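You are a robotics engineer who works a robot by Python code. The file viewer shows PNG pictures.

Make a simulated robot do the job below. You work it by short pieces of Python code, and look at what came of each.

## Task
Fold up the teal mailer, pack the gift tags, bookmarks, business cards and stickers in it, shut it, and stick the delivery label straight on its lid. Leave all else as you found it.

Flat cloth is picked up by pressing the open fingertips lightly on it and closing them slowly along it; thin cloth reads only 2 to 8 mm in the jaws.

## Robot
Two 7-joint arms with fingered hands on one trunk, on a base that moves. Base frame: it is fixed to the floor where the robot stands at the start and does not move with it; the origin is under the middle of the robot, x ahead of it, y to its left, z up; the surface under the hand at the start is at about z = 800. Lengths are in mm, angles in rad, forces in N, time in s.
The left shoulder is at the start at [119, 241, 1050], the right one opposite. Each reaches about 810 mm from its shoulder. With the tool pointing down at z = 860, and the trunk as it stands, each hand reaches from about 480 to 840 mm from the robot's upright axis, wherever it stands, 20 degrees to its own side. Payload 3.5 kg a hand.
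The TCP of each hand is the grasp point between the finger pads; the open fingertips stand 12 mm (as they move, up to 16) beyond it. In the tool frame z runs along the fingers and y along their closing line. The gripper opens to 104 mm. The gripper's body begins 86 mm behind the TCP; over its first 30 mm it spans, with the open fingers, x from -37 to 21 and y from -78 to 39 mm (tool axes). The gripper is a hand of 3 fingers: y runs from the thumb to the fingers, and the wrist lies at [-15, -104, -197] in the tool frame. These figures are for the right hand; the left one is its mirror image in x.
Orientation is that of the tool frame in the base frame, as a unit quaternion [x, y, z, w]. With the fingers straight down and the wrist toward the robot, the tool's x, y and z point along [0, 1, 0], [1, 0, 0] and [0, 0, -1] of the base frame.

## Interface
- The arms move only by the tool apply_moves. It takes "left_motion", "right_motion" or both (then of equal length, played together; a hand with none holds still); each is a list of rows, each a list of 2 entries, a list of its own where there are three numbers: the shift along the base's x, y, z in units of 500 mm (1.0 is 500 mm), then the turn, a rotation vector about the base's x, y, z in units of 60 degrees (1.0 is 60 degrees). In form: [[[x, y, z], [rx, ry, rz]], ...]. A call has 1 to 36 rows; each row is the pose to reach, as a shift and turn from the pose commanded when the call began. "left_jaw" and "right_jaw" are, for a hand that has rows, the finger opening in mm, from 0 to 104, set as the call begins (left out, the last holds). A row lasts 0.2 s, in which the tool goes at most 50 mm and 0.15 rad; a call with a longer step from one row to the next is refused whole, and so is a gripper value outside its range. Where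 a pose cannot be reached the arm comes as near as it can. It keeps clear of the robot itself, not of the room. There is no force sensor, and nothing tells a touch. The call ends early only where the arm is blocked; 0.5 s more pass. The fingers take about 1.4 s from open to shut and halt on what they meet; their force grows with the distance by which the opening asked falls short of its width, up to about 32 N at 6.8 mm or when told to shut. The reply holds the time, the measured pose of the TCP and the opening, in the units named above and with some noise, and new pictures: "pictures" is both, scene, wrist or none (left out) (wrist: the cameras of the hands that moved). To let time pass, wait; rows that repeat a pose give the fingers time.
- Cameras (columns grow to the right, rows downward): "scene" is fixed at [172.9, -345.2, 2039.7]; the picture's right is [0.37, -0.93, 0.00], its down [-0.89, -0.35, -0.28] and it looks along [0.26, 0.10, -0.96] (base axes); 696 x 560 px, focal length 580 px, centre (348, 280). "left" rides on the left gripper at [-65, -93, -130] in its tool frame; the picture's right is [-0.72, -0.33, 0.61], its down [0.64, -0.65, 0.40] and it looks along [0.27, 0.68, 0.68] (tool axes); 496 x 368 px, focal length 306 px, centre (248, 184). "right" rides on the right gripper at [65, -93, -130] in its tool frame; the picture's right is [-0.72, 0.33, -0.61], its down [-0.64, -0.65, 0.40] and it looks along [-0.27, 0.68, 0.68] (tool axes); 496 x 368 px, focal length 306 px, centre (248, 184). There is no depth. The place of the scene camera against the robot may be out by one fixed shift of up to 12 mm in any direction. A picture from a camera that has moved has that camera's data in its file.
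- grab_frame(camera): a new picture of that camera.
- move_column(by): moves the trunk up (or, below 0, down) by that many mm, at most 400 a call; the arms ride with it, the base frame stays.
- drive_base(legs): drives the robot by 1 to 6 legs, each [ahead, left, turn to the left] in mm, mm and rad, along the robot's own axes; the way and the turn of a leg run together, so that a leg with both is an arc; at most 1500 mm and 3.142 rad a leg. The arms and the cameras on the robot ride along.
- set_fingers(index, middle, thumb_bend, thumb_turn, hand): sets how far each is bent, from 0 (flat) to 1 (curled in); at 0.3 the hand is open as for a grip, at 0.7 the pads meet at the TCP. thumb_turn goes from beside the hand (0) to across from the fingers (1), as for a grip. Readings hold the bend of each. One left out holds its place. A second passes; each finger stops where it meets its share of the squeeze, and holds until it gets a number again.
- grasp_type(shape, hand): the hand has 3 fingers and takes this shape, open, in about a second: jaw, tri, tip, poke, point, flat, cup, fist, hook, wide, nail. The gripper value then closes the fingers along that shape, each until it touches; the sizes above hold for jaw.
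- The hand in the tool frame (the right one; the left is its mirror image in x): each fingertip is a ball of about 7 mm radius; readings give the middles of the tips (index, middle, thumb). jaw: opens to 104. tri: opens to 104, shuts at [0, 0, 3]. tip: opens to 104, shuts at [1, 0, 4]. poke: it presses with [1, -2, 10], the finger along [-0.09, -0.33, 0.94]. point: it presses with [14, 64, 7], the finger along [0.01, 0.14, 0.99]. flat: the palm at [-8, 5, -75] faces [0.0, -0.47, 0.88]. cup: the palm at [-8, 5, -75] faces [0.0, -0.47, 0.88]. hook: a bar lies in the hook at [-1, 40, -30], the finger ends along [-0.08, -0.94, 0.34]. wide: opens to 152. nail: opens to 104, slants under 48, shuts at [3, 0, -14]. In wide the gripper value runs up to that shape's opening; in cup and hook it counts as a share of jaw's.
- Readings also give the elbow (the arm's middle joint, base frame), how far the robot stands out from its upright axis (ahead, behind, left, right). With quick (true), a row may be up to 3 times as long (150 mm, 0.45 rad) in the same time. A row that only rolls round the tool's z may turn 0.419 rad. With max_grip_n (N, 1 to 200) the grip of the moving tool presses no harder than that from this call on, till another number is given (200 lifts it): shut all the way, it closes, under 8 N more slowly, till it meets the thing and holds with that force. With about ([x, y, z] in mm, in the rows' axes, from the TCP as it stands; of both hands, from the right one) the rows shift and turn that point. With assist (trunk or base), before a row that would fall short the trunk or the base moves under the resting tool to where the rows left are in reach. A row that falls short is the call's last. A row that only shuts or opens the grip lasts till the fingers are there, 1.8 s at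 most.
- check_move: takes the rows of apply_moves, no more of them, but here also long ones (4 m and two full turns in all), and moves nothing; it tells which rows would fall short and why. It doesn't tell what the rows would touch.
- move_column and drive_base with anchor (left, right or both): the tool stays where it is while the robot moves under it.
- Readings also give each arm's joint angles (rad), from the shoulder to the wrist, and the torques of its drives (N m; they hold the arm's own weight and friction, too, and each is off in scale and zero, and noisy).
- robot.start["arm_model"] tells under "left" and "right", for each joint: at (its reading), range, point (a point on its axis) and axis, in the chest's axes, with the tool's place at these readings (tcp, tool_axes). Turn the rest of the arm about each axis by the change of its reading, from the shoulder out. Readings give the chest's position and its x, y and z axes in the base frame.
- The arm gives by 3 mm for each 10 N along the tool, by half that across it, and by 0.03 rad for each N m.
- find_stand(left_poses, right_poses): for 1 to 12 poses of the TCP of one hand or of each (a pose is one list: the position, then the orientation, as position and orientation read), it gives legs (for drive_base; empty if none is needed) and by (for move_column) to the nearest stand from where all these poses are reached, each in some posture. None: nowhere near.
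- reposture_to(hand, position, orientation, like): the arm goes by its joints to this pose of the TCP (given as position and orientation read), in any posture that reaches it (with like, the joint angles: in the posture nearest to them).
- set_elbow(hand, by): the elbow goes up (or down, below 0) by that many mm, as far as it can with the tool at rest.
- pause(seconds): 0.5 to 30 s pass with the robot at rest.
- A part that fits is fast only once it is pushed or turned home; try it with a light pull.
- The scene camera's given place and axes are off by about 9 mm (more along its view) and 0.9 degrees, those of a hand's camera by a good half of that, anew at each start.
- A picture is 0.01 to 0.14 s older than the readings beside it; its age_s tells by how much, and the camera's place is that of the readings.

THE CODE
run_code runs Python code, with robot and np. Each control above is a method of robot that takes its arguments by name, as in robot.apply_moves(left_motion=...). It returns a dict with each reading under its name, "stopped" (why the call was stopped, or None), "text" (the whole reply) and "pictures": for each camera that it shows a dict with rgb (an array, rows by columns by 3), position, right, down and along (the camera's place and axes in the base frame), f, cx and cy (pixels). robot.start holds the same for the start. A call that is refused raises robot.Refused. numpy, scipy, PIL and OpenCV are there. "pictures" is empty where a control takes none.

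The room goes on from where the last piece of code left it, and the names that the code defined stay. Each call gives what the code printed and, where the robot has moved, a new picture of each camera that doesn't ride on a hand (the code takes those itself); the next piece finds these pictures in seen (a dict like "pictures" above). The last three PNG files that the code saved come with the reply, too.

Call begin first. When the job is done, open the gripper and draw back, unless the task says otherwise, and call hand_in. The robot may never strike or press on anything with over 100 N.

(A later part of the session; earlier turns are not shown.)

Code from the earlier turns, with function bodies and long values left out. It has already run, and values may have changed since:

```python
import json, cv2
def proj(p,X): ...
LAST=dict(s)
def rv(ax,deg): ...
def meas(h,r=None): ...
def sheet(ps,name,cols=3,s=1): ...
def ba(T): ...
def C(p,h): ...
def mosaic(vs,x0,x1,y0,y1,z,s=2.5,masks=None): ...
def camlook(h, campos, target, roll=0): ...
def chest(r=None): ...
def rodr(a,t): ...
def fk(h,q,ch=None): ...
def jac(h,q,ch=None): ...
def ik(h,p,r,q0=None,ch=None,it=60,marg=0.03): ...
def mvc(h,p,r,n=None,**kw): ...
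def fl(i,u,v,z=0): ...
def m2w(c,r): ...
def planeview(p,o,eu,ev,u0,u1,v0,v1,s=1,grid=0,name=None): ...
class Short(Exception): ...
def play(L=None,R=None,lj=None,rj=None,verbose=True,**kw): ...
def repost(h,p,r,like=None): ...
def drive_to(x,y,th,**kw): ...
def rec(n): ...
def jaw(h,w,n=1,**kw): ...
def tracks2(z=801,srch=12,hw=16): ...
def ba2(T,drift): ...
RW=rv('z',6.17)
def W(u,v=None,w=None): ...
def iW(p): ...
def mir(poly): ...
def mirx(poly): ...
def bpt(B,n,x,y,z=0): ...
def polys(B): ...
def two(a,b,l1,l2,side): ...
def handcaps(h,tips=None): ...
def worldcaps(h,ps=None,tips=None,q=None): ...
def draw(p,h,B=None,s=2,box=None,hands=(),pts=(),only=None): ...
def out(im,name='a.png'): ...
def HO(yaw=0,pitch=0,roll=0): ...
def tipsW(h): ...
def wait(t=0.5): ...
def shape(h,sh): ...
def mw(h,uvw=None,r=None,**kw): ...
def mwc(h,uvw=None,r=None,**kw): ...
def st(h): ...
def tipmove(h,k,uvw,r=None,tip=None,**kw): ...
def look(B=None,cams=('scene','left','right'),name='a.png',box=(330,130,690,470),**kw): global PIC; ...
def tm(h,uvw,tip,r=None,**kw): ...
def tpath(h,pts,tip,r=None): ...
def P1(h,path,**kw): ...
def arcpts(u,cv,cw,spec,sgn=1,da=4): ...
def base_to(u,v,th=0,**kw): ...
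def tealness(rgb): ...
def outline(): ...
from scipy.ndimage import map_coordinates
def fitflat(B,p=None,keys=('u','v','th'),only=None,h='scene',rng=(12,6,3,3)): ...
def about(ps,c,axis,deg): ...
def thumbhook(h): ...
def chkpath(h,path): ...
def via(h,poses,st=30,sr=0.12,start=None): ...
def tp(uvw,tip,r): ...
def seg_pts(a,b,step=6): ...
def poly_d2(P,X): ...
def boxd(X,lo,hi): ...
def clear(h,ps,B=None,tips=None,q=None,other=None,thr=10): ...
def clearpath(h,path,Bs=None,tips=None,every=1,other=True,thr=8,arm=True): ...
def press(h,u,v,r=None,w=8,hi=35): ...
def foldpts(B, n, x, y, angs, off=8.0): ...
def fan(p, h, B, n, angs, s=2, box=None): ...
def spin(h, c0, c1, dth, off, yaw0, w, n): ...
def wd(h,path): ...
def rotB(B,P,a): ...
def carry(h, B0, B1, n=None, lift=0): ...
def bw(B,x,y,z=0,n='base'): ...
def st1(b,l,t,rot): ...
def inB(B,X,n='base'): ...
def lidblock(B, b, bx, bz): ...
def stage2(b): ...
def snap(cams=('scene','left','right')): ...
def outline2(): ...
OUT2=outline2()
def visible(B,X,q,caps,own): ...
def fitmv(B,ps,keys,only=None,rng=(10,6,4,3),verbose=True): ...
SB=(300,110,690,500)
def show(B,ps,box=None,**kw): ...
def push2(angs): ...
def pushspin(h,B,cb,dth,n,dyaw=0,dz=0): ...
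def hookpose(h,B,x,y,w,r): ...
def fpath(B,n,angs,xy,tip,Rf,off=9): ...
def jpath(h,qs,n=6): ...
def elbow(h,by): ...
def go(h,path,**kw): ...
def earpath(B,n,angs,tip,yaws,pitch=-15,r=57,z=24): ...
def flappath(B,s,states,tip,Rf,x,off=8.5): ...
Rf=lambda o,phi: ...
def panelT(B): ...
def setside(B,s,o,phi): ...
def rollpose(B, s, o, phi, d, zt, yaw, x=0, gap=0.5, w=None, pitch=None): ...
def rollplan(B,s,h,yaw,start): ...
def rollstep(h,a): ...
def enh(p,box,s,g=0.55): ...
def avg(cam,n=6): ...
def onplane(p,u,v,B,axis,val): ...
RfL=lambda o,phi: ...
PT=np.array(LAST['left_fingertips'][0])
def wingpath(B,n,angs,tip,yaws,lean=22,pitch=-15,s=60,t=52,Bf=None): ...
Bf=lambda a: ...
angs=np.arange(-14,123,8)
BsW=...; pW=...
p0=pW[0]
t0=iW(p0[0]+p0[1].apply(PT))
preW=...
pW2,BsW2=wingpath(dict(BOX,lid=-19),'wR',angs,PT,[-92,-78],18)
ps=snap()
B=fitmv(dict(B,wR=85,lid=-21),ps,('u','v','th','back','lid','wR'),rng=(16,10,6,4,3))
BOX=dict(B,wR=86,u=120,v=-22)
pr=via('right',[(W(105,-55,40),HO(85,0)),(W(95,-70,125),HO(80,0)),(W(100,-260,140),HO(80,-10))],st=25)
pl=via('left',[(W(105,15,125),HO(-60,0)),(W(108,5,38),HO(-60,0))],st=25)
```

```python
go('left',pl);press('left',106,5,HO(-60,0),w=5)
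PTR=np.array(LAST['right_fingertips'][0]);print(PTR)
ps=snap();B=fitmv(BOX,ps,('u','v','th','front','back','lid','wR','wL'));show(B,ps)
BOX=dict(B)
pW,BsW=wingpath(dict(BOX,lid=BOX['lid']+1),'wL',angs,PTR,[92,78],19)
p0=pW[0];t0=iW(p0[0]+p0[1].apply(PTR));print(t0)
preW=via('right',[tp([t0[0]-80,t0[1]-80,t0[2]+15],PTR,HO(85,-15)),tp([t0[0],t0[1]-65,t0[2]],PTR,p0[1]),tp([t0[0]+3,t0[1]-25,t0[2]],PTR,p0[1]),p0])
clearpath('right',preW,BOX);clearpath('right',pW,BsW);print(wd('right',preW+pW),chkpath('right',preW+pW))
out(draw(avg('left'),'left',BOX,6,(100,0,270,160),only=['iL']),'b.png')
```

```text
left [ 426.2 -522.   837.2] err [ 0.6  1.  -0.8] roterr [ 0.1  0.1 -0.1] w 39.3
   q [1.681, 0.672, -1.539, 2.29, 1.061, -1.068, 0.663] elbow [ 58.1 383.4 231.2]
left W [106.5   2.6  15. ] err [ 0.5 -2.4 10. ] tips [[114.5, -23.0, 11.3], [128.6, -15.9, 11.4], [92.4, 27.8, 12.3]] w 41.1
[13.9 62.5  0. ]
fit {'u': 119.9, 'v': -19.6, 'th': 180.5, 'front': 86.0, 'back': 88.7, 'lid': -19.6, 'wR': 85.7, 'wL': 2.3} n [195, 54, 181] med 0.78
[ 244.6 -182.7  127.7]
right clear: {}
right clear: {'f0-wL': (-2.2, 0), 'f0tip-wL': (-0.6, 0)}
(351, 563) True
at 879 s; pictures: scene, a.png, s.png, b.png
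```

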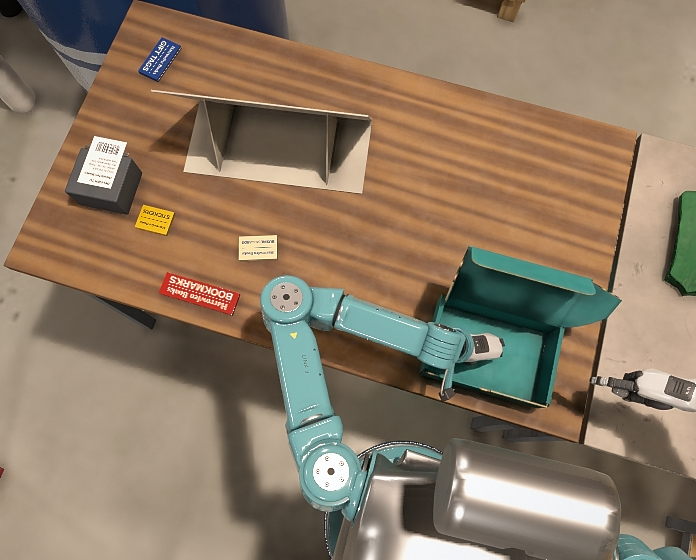

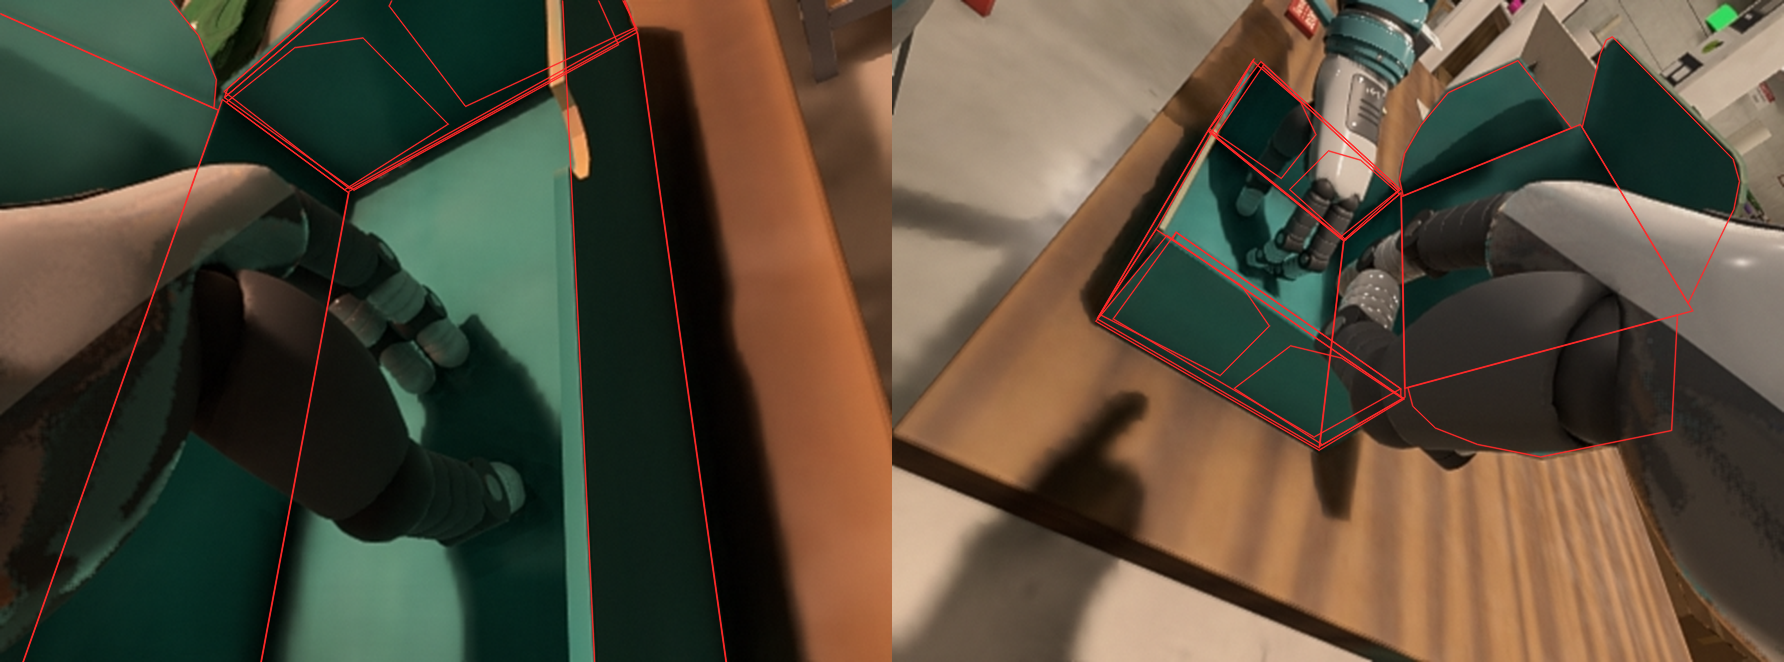

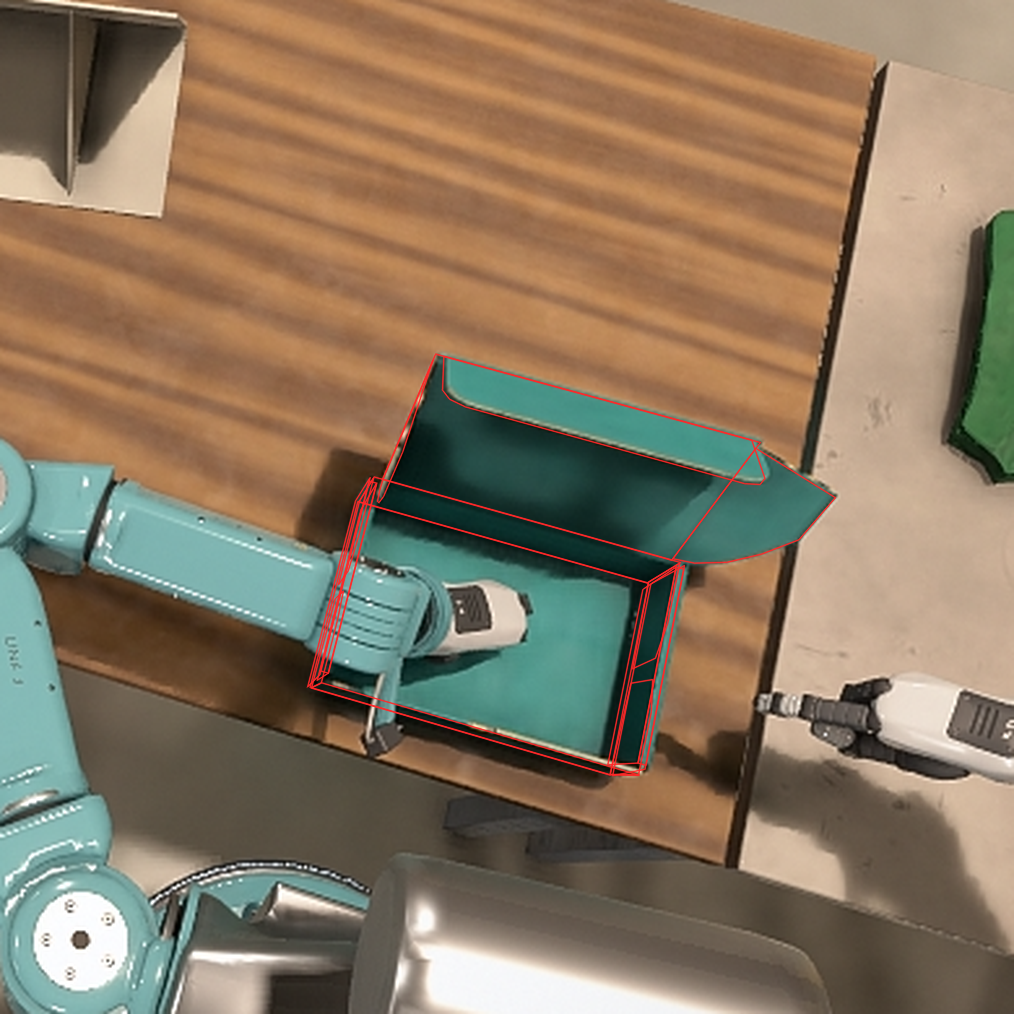

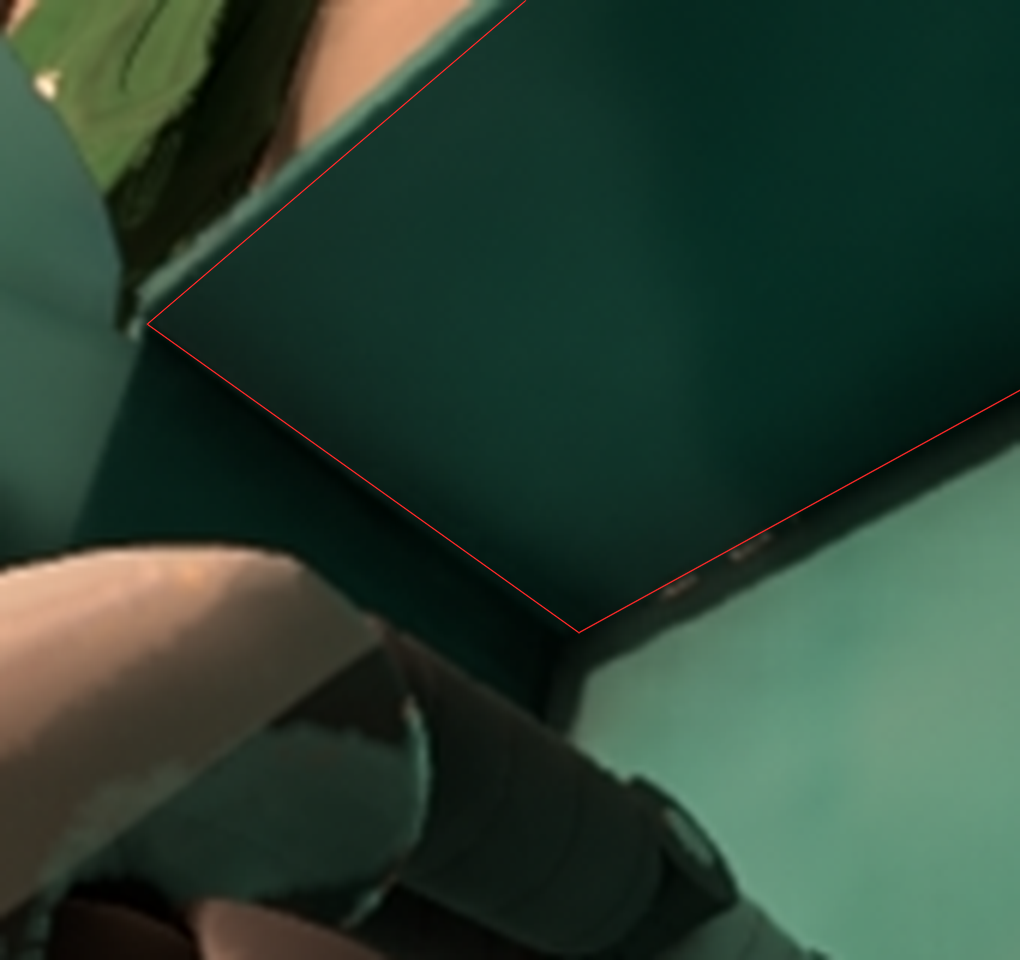

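```python
go('right',preW);go('right',pW[1:10])
ps=snap();B=fitmv(dict(BsW[9],wL=47,lid=-7),ps,('u','v','th','back','lid','wL'),rng=(16,10,6,4,3))
assert abs(B['u']-120)<4 and 35<B['wL']<65
go('right',pW[10:])
ps=snap();B=fitmv(dict(BsW[-1],lid=-20),ps,('u','v','th','back','lid','wL'),rng=(16,10,6,4,3))
sheet([draw(p,p['cam'],B,1.8) for p in ps[1:]],'b.png',2)
go('right',pW[8:-1][::-1])
ps=snap();B=fitmv(dict(B,wL=85,lid=-21),ps,('u','v','th','back','lid','wL','wR'),rng=(16,10,6,4,3));show(B,ps);st('right')
```

```text
right [ 597.8 -753.8  906.9] err [-0.1 -0.4 -0.2] roterr [ 0.   0.1 -0.1] w 95.9
   q [1.815, 0.689, -1.59, 0.934, 2.538, -1.587, -1.208] elbow [  51.3 -433.8  260.1]
right [ 535.2 -750.6  931.5] err [ 1.6 -1.5  1.6] roterr [-0.  -0.2 -0.3] w 0.3
   q [1.864, 0.977, -1.562, 1.494, 2.477, -1.326, -0.92] elbow [  -8.1 -495.7  276.3]
fit {'u': 118.9, 'v': -20.5, 'th': 180.9, 'back': 86.7, 'lid': -2.1, 'wL': 39.3} n [135, 50, 149] med 1.09
right [ 515.4 -700.5  938.1] err [ 4.  -3.6  2.5] roterr [ 0.7  0.1 -0.8] w 0.3
   q [1.894, 0.984, -1.564, 1.712, 2.374, -1.103, -0.648] elbow [  -9.4 -496.7  281.3]
fit {'u': 119.2, 'v': -4.8, 'th': 181.9, 'back': 79.9, 'lid': 0.2, 'wL': 91.0} n [79, 34, 152] med 1.19
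right [ 542.5 -754.9  929.5] err [ 2.5 -1.5  1.7] roterr [-0.2  0.1 -0.2] w 0.3
   q [1.826, 0.951, -1.524, 1.436, 2.464, -1.37, -0.941] elbow [  -3.8 -491.8  270.5]
fit {'u': 119.1, 'v': -3.5, 'th': 181.6, 'back': 79.6, 'lid': -13.7, 'wL': 103.2, 'wR': 97.3} n [83, 32, 164] med 1.53
right W [ 199.3 -238.1  129.5] err [ 2.3 -1.8  1.7] tips [[194.5, -176.8, 147.6], [225.3, -260.1, 178.0], [195.4, -213.2, 165.8]] w 0.3
at 890 s; pictures: scene, b.png, a.png, s.png
```

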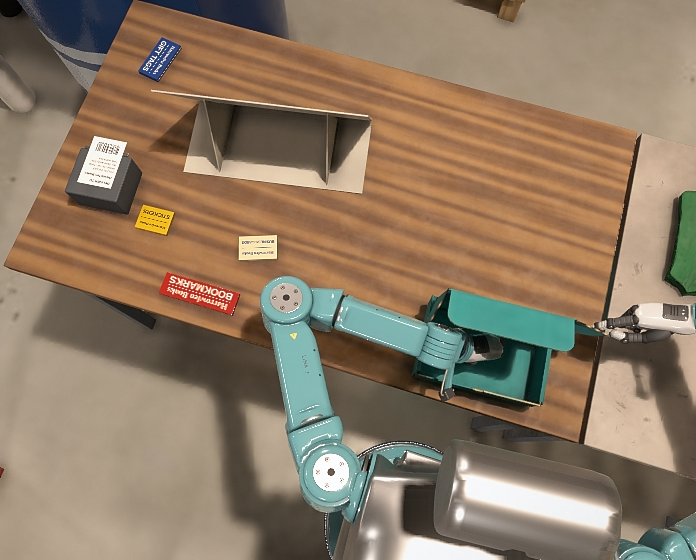

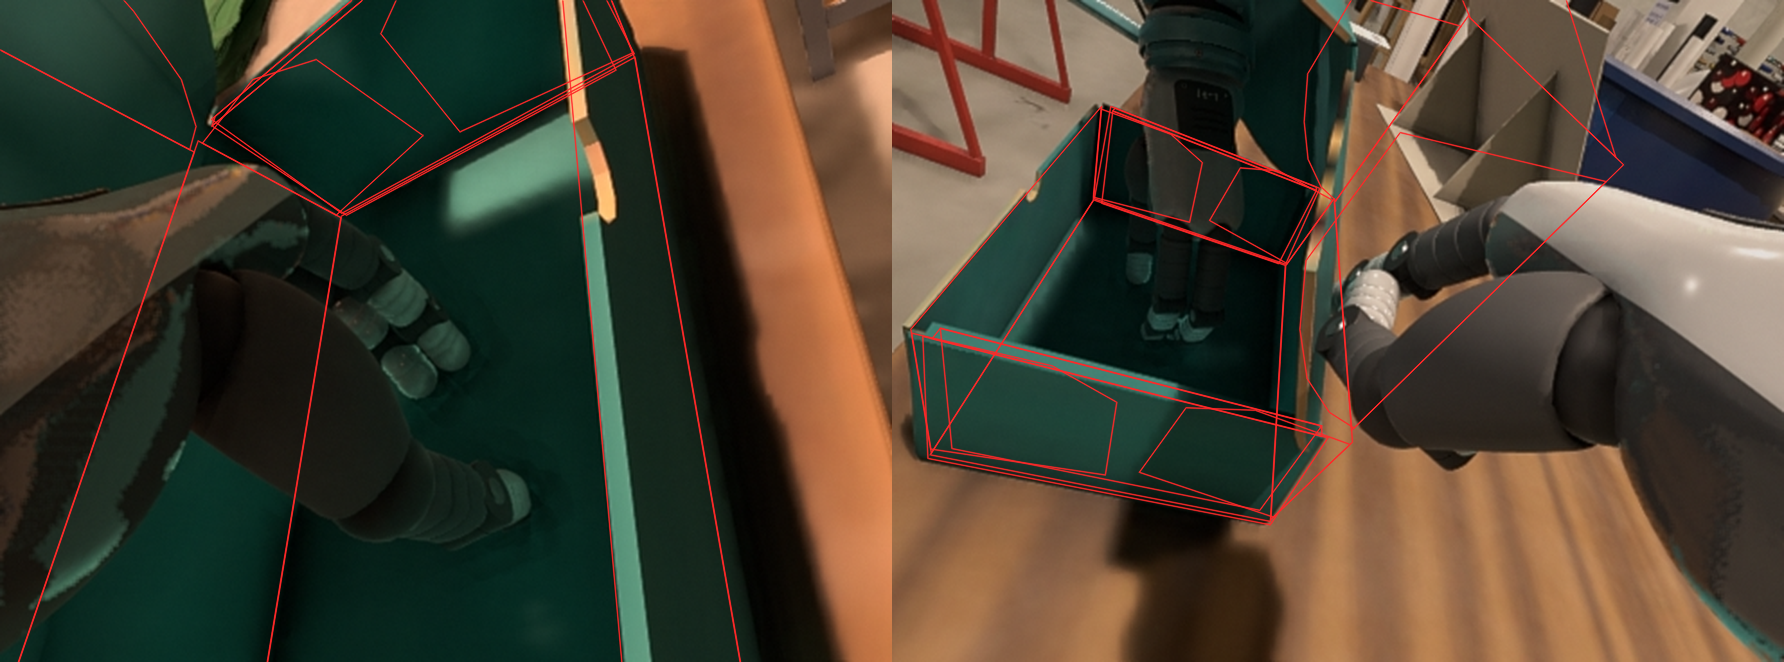

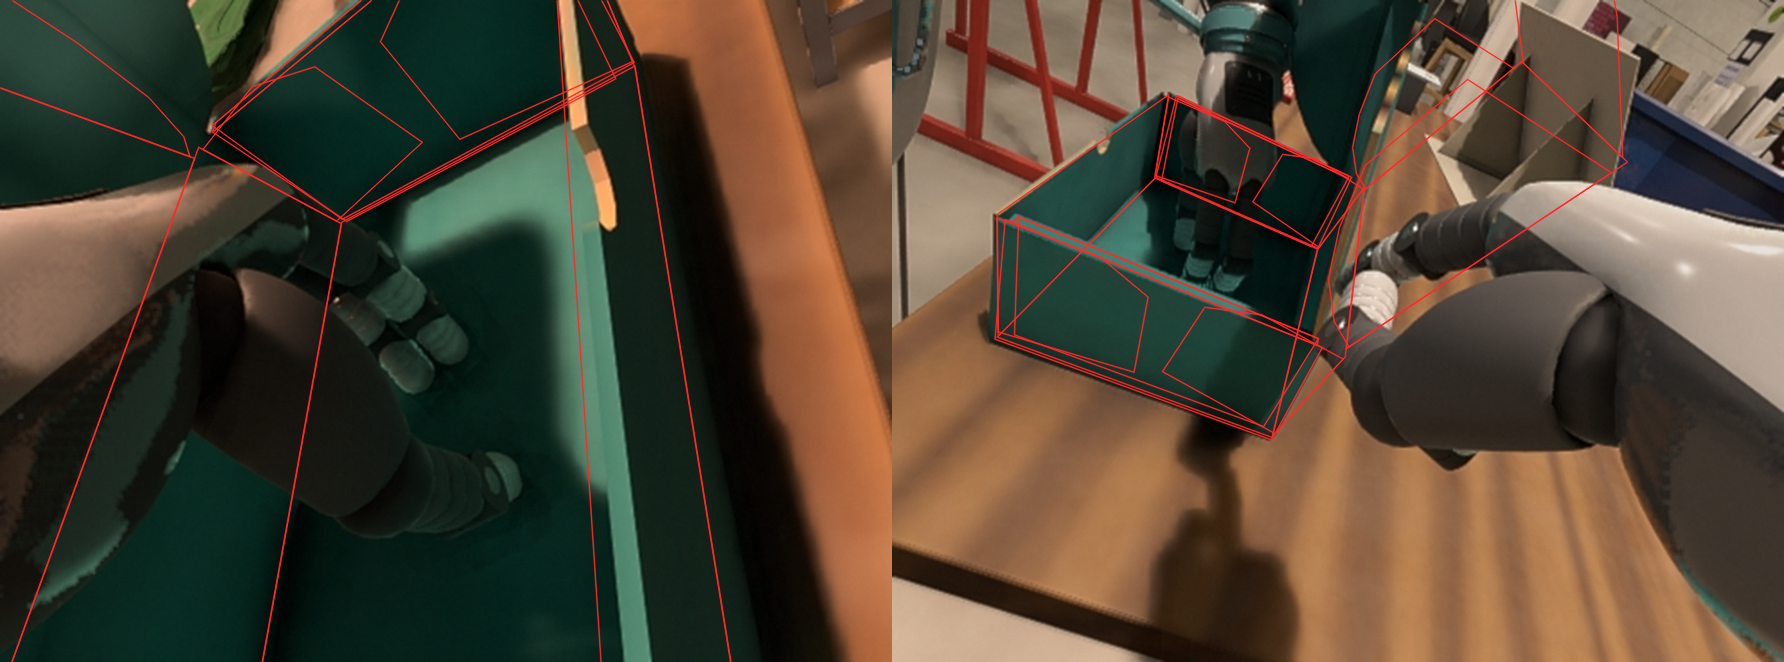

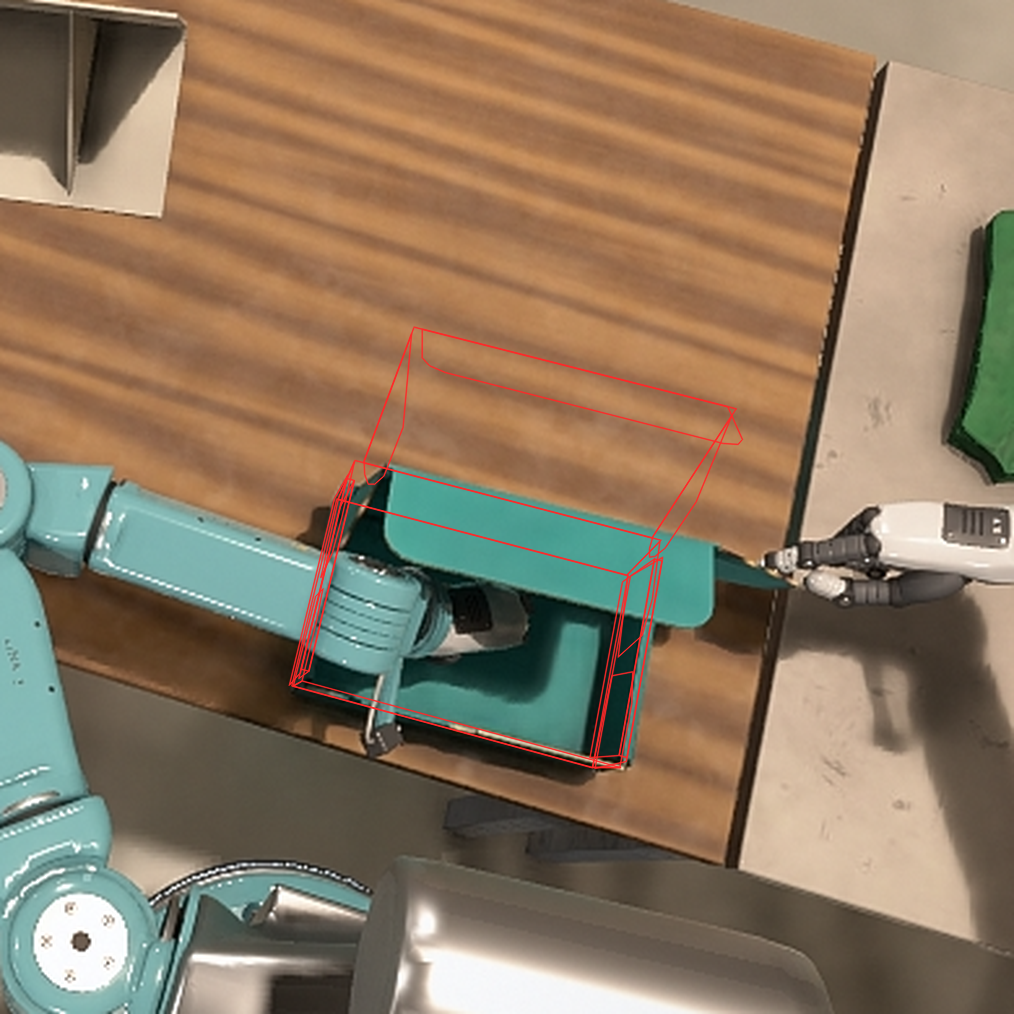

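```python
go('right',pW[:8][::-1])
go('right',via('right',[tp([t0[0]+3,t0[1]-50,t0[2]],PTR,p0[1]),tp([t0[0]-60,t0[1]-70,t0[2]+15],PTR,HO(85,-15))]))
ps=snap()
for p in ps[:1]: out(fan(p,'scene',dict(BOX,v=-4,u=117,th=181.6,back=90),'lid',[-20,-10,0,10],2.6,SB),'b.png')
B=fitmv(dict(BOX,v=-4,u=117,th=181.6,back=90,lid=-8,wL=15),ps,('u','v','th','back','lid','wL','wR'),rng=(20,16,10,6,4,3));show(B,ps);st('left')
```

```text
right [ 600.  -754.3  908.5] err [ 2.1 -0.9  1.4] roterr [-0.1  0.1 -0.3] w 96.0
   q [1.77, 0.681, -1.489, 0.92, 2.464, -1.613, -1.178] elbow [  53.4 -432.1  254.9]
right [ 546.  -831.6  926. ] err [ 1.4 -0.5 -0.5] roterr [-0.1  0.1 -0.1] w 96.0
   q [1.792, 1.23, -1.457, 1.595, 2.396, -1.276, -1.216] elbow [ -74.7 -536.7  267.8]
fit {'u': 115.4, 'v': -4.6, 'th': 182.3, 'back': 90.7, 'lid': -12.7, 'wL': 18.5, 'wR': 88.7} n [141, 42, 157] med 1.02
left W [106.8   0.6  15.6] err [ 0.8 -4.4 10.6] tips [[116.4, -27.2, 10.7], [129.3, -18.0, 11.6], [93.4, 23.6, 12.4]] w 41.1
at 894 s; pictures: scene, b.png, a.png, s.png
```

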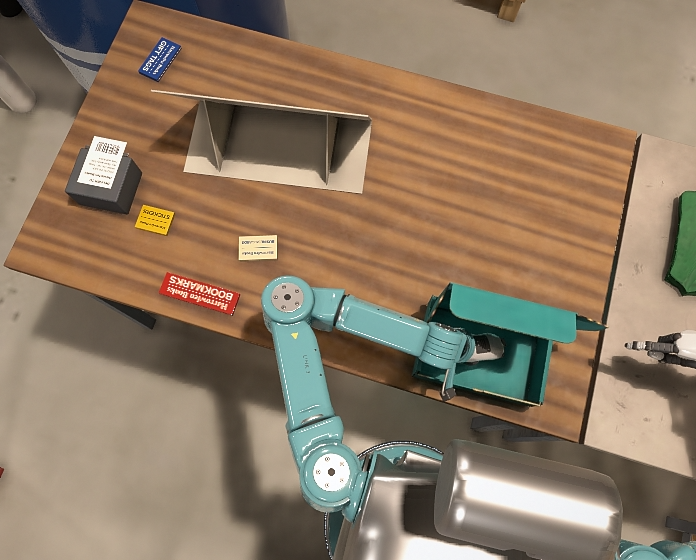

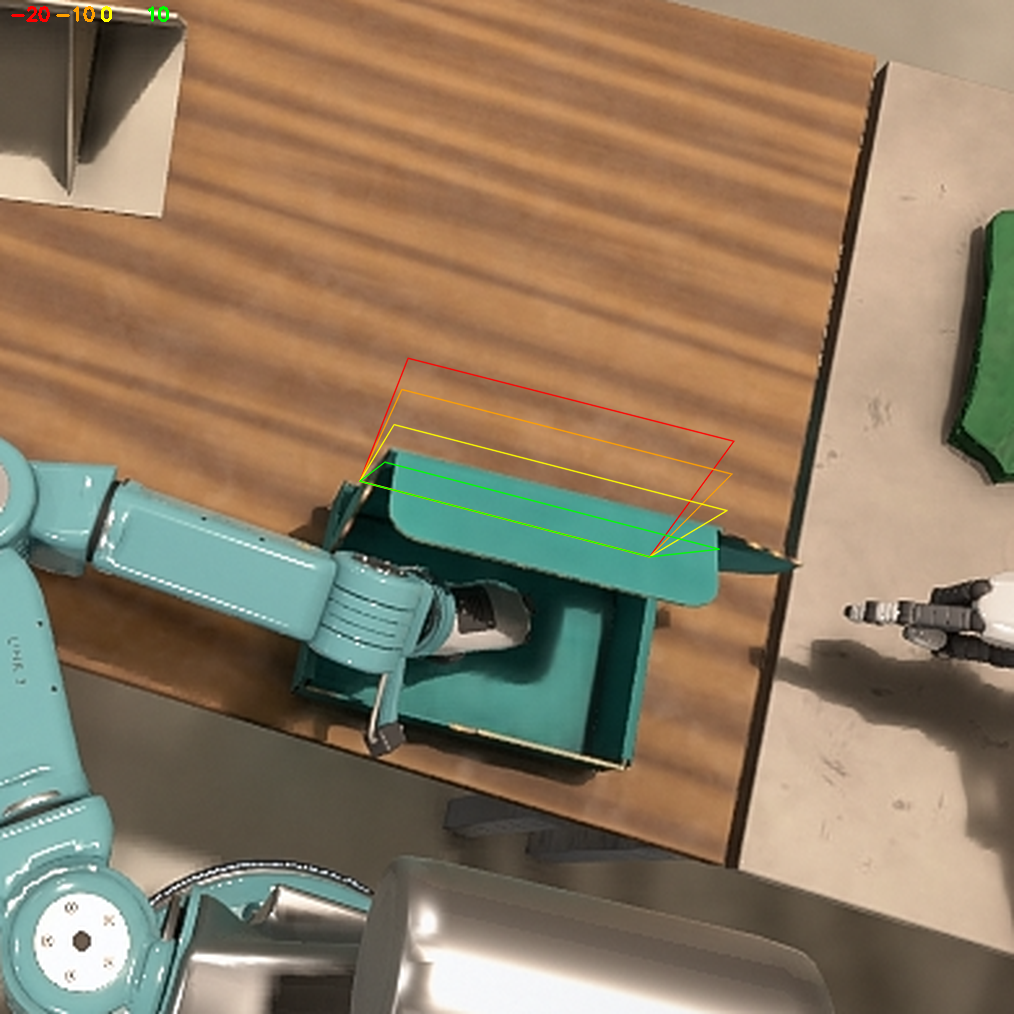

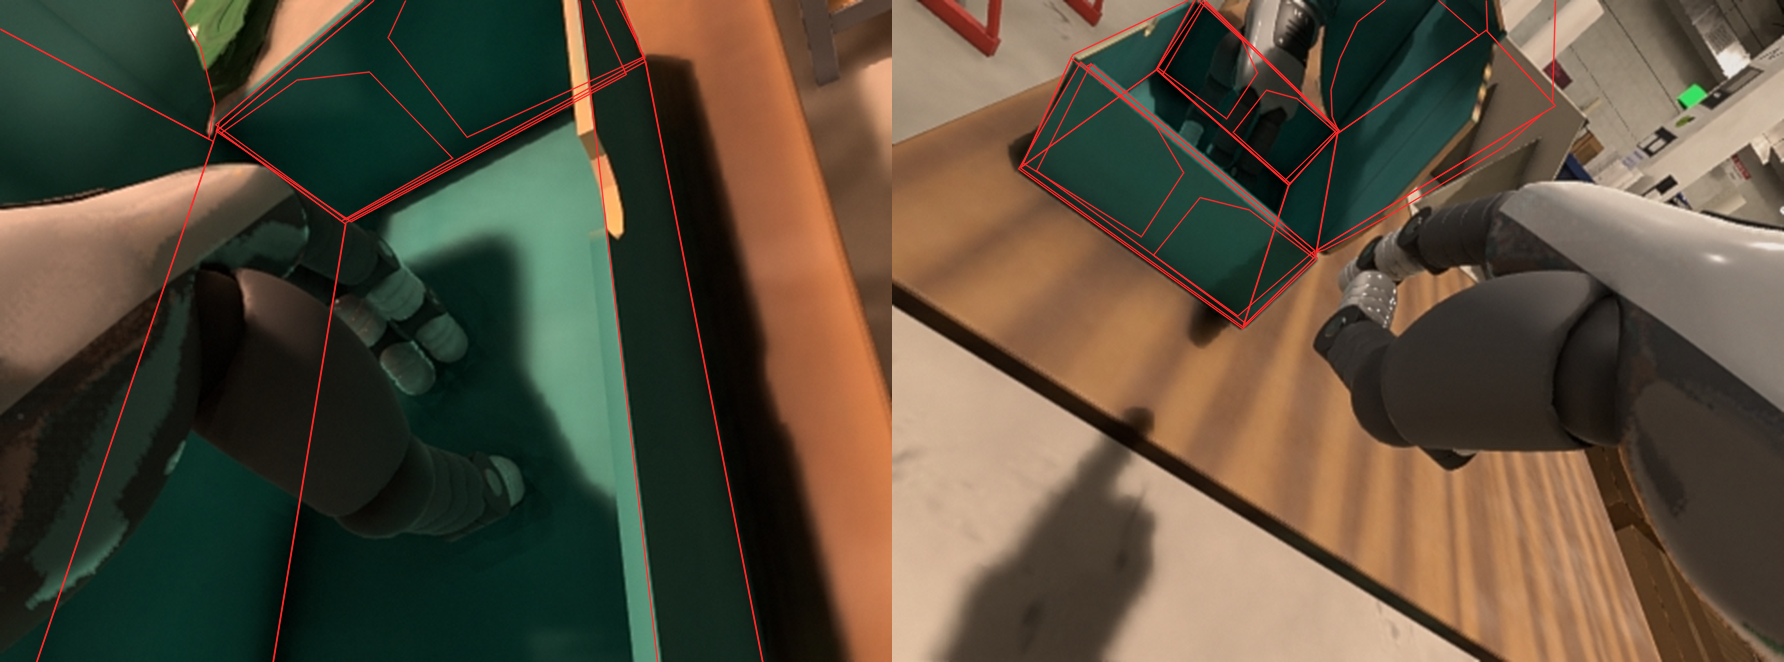

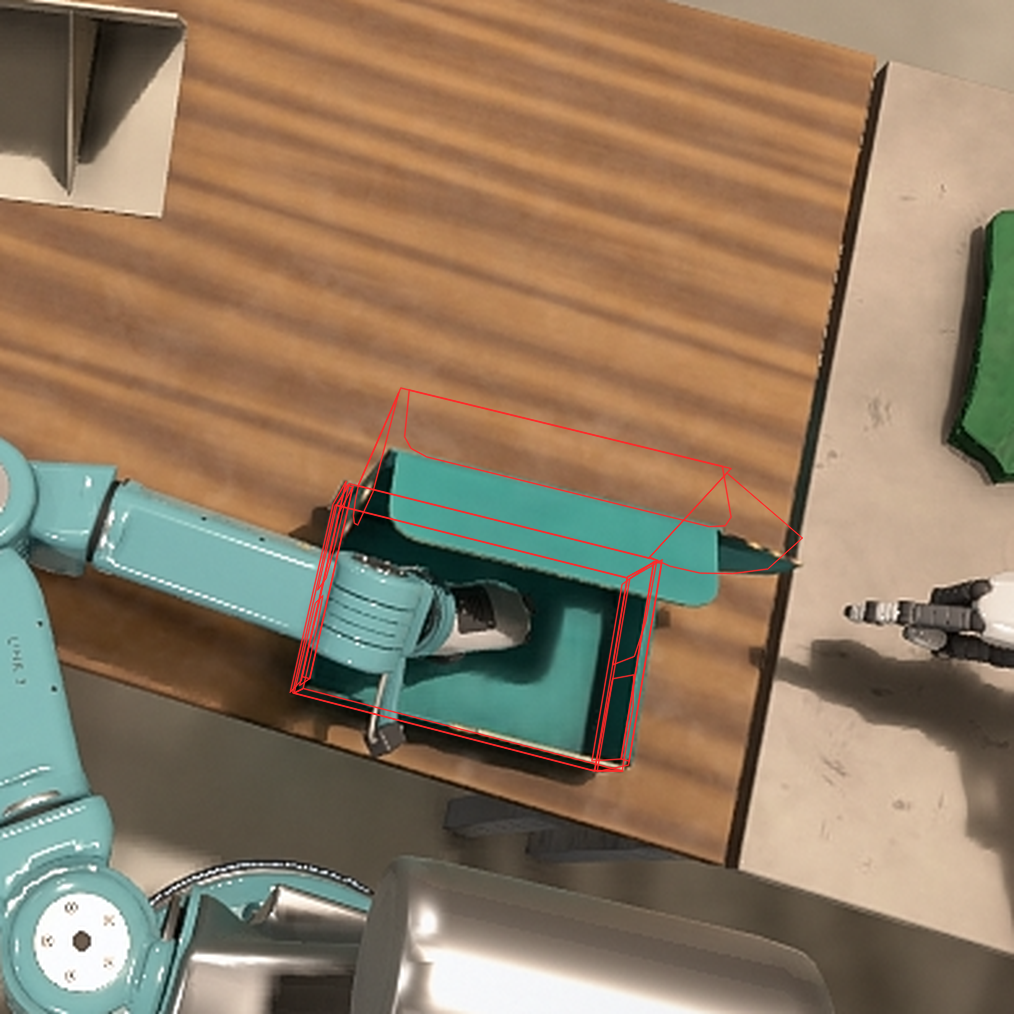

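```python
B=fitmv(dict(B,lid=6,wL=10,wR=86),ps,('u','v','th','back','lid','wL','wR','tuck'));BOX=dict(B);show(B,ps)
print(clear('left',meas('left'),B,q=LAST['left_joint angles'],thr=20))
la=np.arange(16,-50,-6.)
pl_,Bs_=fpath(BOX,'lid',la,lambda a:(-258,127),PTR,lambda a:HO(82,-15),off=-9)
t1=iW(pl_[0][0]+pl_[0][1].apply(PTR));print(t1)
pre=via('right',[tp([t1[0]-10,t1[1]-110,t1[2]],PTR,pl_[0][1]),tp([t1[0]-8,t1[1]-30,t1[2]],PTR,pl_[0][1]),pl_[0]],st=25)
clearpath('right',pre,BOX);clearpath('right',pl_,Bs_);print(wd('right',pre+pl_),chkpath('right',pre+pl_))
```

```text
fit {'u': 115.3, 'v': -4.6, 'th': 182.3, 'back': 91.6, 'lid': 3.3, 'wL': 3.2, 'wR': 83.4, 'tuck': 63.1} n [159, 43, 172] med 0.93
{('f0tip', 'table'): 3.2, ('f0tip', 'base'): 0.9, ('f1tip', 'table'): 4.1, ('f1tip', 'base'): 1.8, ('thtip', 'table'): 4.9, ('thtip', 'base'): 2.7, ('wrist', 'wR'): 14.0, ('wr2', 'wR'): 5.7, ('fore', 'tuck'): 14.1, ('fore', 'wR'): -5.8}
[ 160.5 -129.9  171.1]
right clear: {'f1-wL': (0.4, 7), 'f1tip-wL': (3.3, 7)}
right clear: {'f0-wL': (-9.1, 1), 'f1-wL': (-9.1, 6), 'f1tip-wL': (-7.8, 6), 'f0tip-wL': (-7.7, 1), 'thtip-wL': (2.2, 0), 'f0tip-lid': (5.4, 0)}
(371, 467) True
at 894 s; pictures: scene, a.png, s.png
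```

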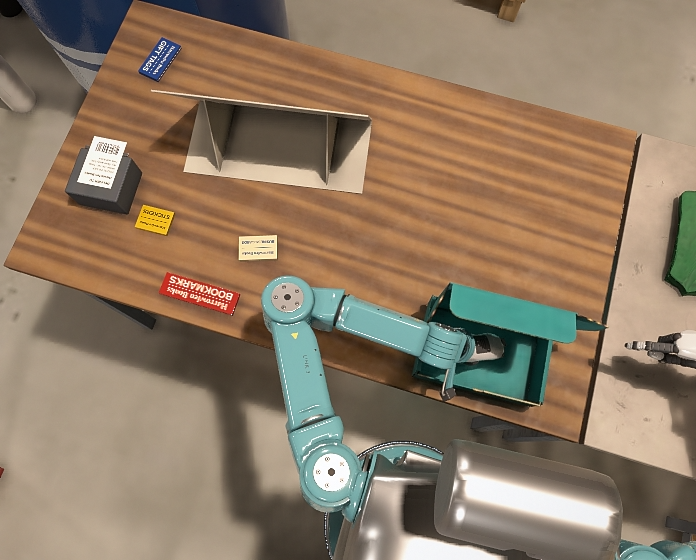

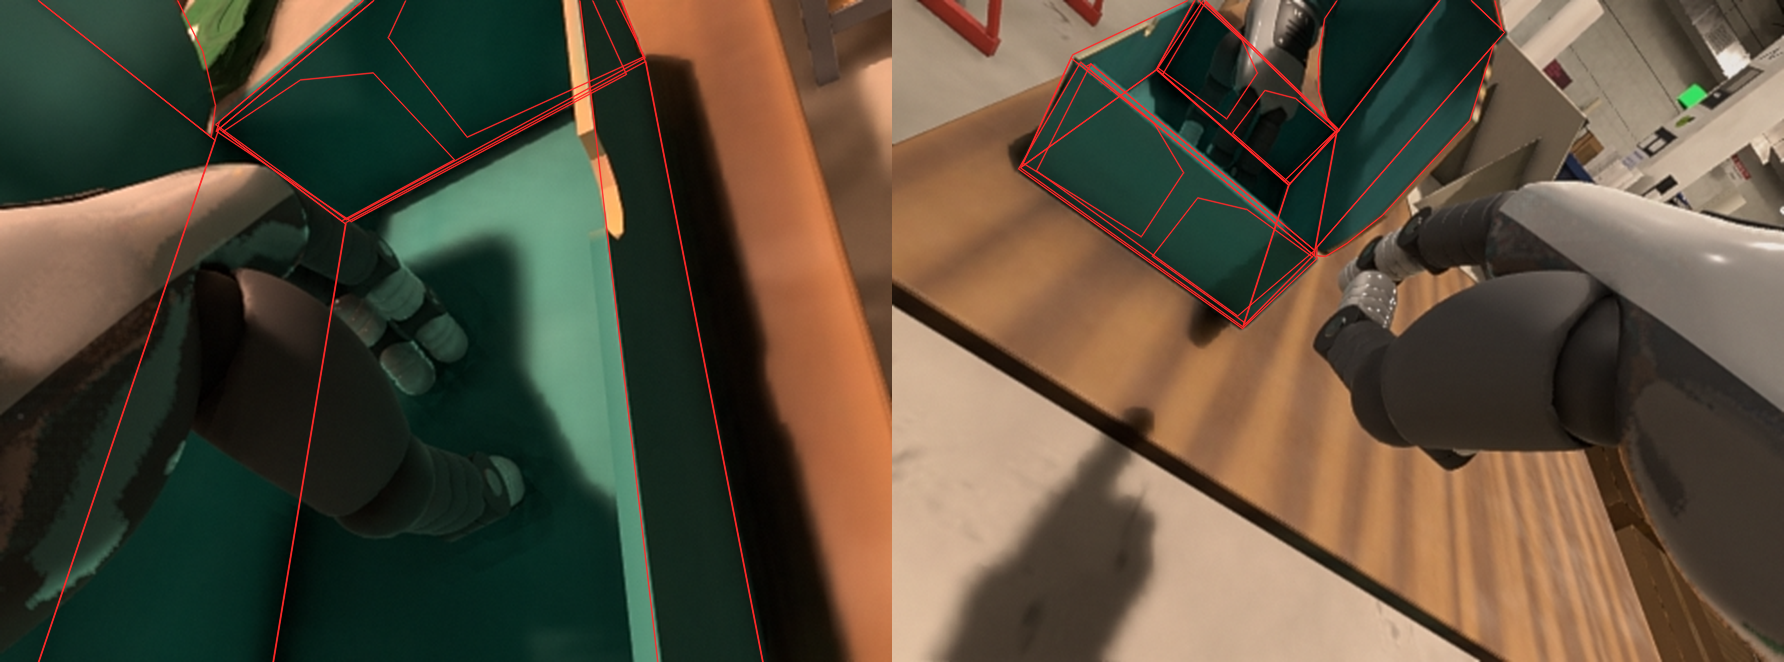

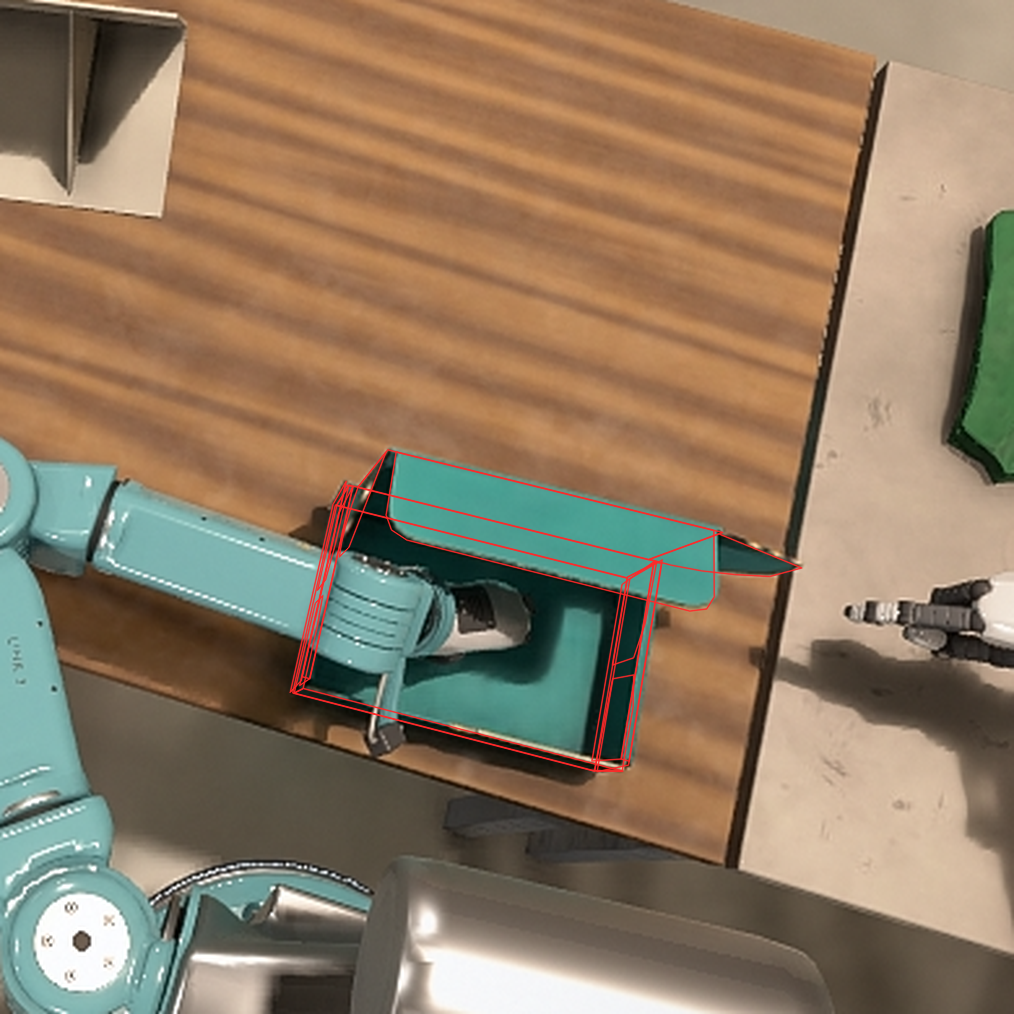

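```python
for yaw,ln in ((62,0),(62,-10),(70,-14)):
    Rr_=lambda a:RW*rv('y',np.interp(a,[-20,16],[0,ln])+1e-9)*RW.inv()*HO(yaw,-15)
    pl_,Bs_=fpath(BOX,'lid',la,lambda a:(-258,127),PTR,Rr_,off=-9)
    t1=iW(pl_[0][0]+pl_[0][1].apply(PTR))
    pre=via('right',[tp([t1[0]-15,t1[1]-110,t1[2]],PTR,pl_[0][1]),tp([t1[0]-10,t1[1]-30,t1[2]],PTR,pl_[0][1]),pl_[0]],st=25)
    clearpath('right',pre,BOX);clearpath('right',pl_,Bs_);print(wd('right',pre+pl_),chkpath('right',pre+pl_))
```

```text
right clear: {}
right clear: {'f0-wL': (-9.7, 0), 'f1-wL': (-9.2, 0), 'f0tip-wL': (-8.2, 0), 'f1tip-wL': (-7.1, 0), 'f0tip-lid': (5.4, 0)}
(297, 416) True
right clear: {}
right clear: {'f1-wL': (-5.2, 0), 'f1tip-wL': (-3.3, 0), 'f0-wL': (-2.7, 0), 'f0tip-wL': (-1.2, 0), 'f0tip-lid': (5.5, 0)}
(272, 410) True
right clear: {}
right clear: {'f1-wL': (-9.6, 0), 'f1tip-wL': (-8.1, 0), 'f0-wL': (-1.8, 0), 'f0tip-wL': (-0.3, 0), 'f0tip-lid': (5.4, 0)}
(292, 422) True
at 894 s; pictures: scene
```

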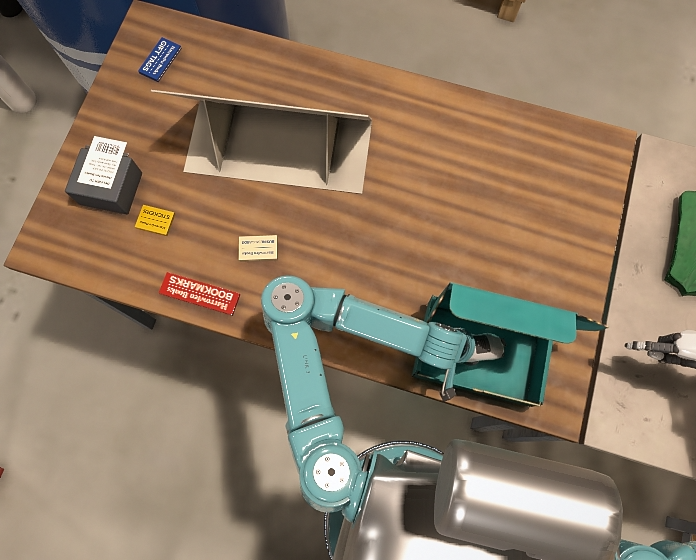

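```python
Rr_=lambda a:RW*rv('y',np.interp(a,[-20,16],[0,-10])+1e-9)*RW.inv()*HO(62,-15)
pl_,Bs_=fpath(BOX,'lid',la,lambda a:(-258,127),PTR,Rr_,off=-9)
t1=iW(pl_[0][0]+pl_[0][1].apply(PTR))
pre=via('right',[tp([t1[0]-15,t1[1]-110,t1[2]],PTR,pl_[0][1]),tp([t1[0]-10,t1[1]-30,t1[2]],PTR,pl_[0][1]),pl_[0]],st=25)
clearpath('right',pl_[2:],Bs_[2:])
go('right',pre);go('right',pl_[1:10]);print(la[9])
ps=snap();B=fitmv(Bs_[9],ps,('u','v','th','back','lid','wL'),rng=(16,10,6,4,3))
sheet([draw(p,p['cam'],B,1.8) for p in ps[1:]]+[draw(ps[0],'scene',B,1.7,SB)],'b.png',3)
go('right',pl_[2:9][::-1])
ps=snap();out(fan(ps[0],'scene',B,'lid',[-30,-20,-10,0],2.6,SB),'s.png')
```

```text
right clear: {'f1-wL': (-1.4, 0), 'f0tip-wL': (-0.3, 0), 'f1tip-wL': (0.1, 0), 'f0-wL': (3.5, 0), 'f0tip-lid': (5.5, 0)}
right [ 486.4 -711.7  953.5] err [0.5 0.7 1.1] roterr [ 0.1 -0.1 -0.2] w 96.0
   q [1.888, 1.351, -1.484, 2.363, 1.63, -0.663, -0.12] elbow [-109.5 -552.5  276. ]
right [ 572.5 -698.   948.7] err [-0.2  1.3  0.6] roterr [0.  0.2 0.2] w 96.0
   q [1.841, 1.058, -1.435, 1.892, 1.894, -0.834, -0.342] elbow [ -27.1 -512.5  273.4]
-38.0
fit {'u': 119.2, 'v': -4.6, 'th': 182.5, 'back': 85.2, 'lid': -25.1, 'wL': 5.1} n [192, 35, 74] med 0.71
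Traceback (most recent call last):
  File "code157", line 9, in <module>
    sheet([draw(p,p['cam'],B,1.8) for p in ps[1:]]+[draw(ps[0],'scene',B,1.7,SB)],'b.png',3)
    ~~~~~^^^^^^^^^^^^^^^^^^^^^^^^^^^^^^^^^^^^^^^^^^^^^^^^^^^^^^^^^^^^^^^^^^^^^^^^^^^^^^^^^^^
  File "code4", line 9, in sheet
    im=np.vstack([np.hstack(ims[i:i+cols]) for i in range(0,len(ims),cols)])
                  ~~~~~~~~~^^^^^^^^^^^^^^^
ValueError: all the input array dimensions except for the concatenation axis must match exactly, but along dimension 0, the array at index 0 has size 662 and the array at index 2 has size 663
at 899 s; pictures: scene
```

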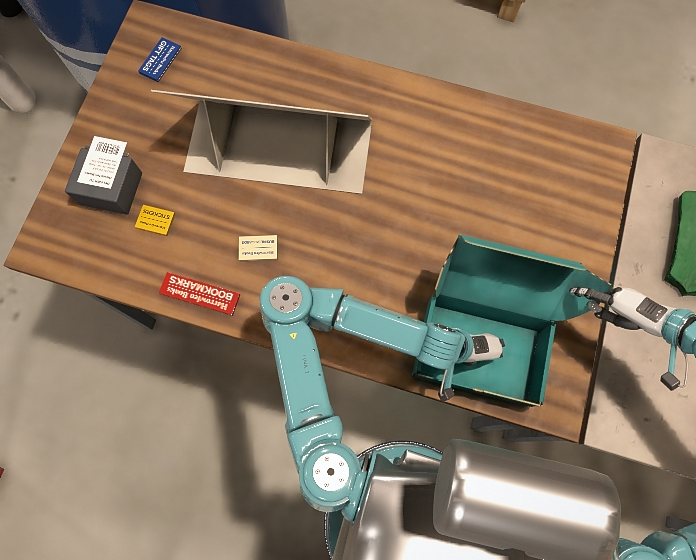

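```python
go('right',pl_[2:9][::-1])
ps=snap();out(fan(ps[0],'scene',B,'lid',[-30,-20,-10,0],2.6,SB),'s.png')
def fitlid(B,ps,key='lid',vals=np.arange(-40,95,8),keys=('back','lid')):
    # coarse search by edge agreement, then refine
    best=[]
    Fs=[]
    for p in ps:
        l=np.log(cv2.GaussianBlur(p['rgb'].astype(np.float32),(0,0),1.2)+12);f=l[...,1]-l[...,0]
        Fs.append(np.hypot(cv2.Sobel(f,-1,1,0),cv2.Sobel(f,-1,0,1)))
    for a in np.arange(vals[0],vals[-1],1.):
        B2=dict(B);B2[key]=a;Tm=panelT(B2);S=[x for x in OUT2 if x[0] in('lid','tuck','wL','wR')]
        X=np.array([Tm[x[0]][0]@[*x[1],0]+Tm[x[0]][1] for x in S]);sc=0
        for p,F in zip(ps,Fs):
            q=C(p,p['cam']);uv=proj(q,X);ok=((X-q['position'])@q['along']>40)
            sc+=(np.minimum(map_coordinates(F,[uv[:,1]-.5,uv[:,0]-.5],order=1),1.0)*ok).sum()
        best.append((sc,a))
    a=max(best)[1];B2=dict(B);B2[key]=a;print('coarse',key,a);return fitmv(B2,ps,keys)
B=fitlid(B,ps,keys=('u','v','th','back','lid','wL','wR'));show(B,ps)
```

```text
right [ 505.5 -706.6  959.5] err [0.8 2.9 0.3] roterr [ 0.1  0.1 -0.1] w 0.0
   q [1.881, 1.271, -1.449, 2.251, 1.716, -0.726, -0.154] elbow [ -81.3 -540.9  276.9]
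coarse lid -5.0
fit {'u': 114.8, 'v': -5.0, 'th': 181.9, 'back': 82.0, 'lid': -0.6, 'wL': 1.1, 'wR': 81.0} n [198, 42, 60] med 0.65
at 901 s; pictures: scene, a.png, s.png
```

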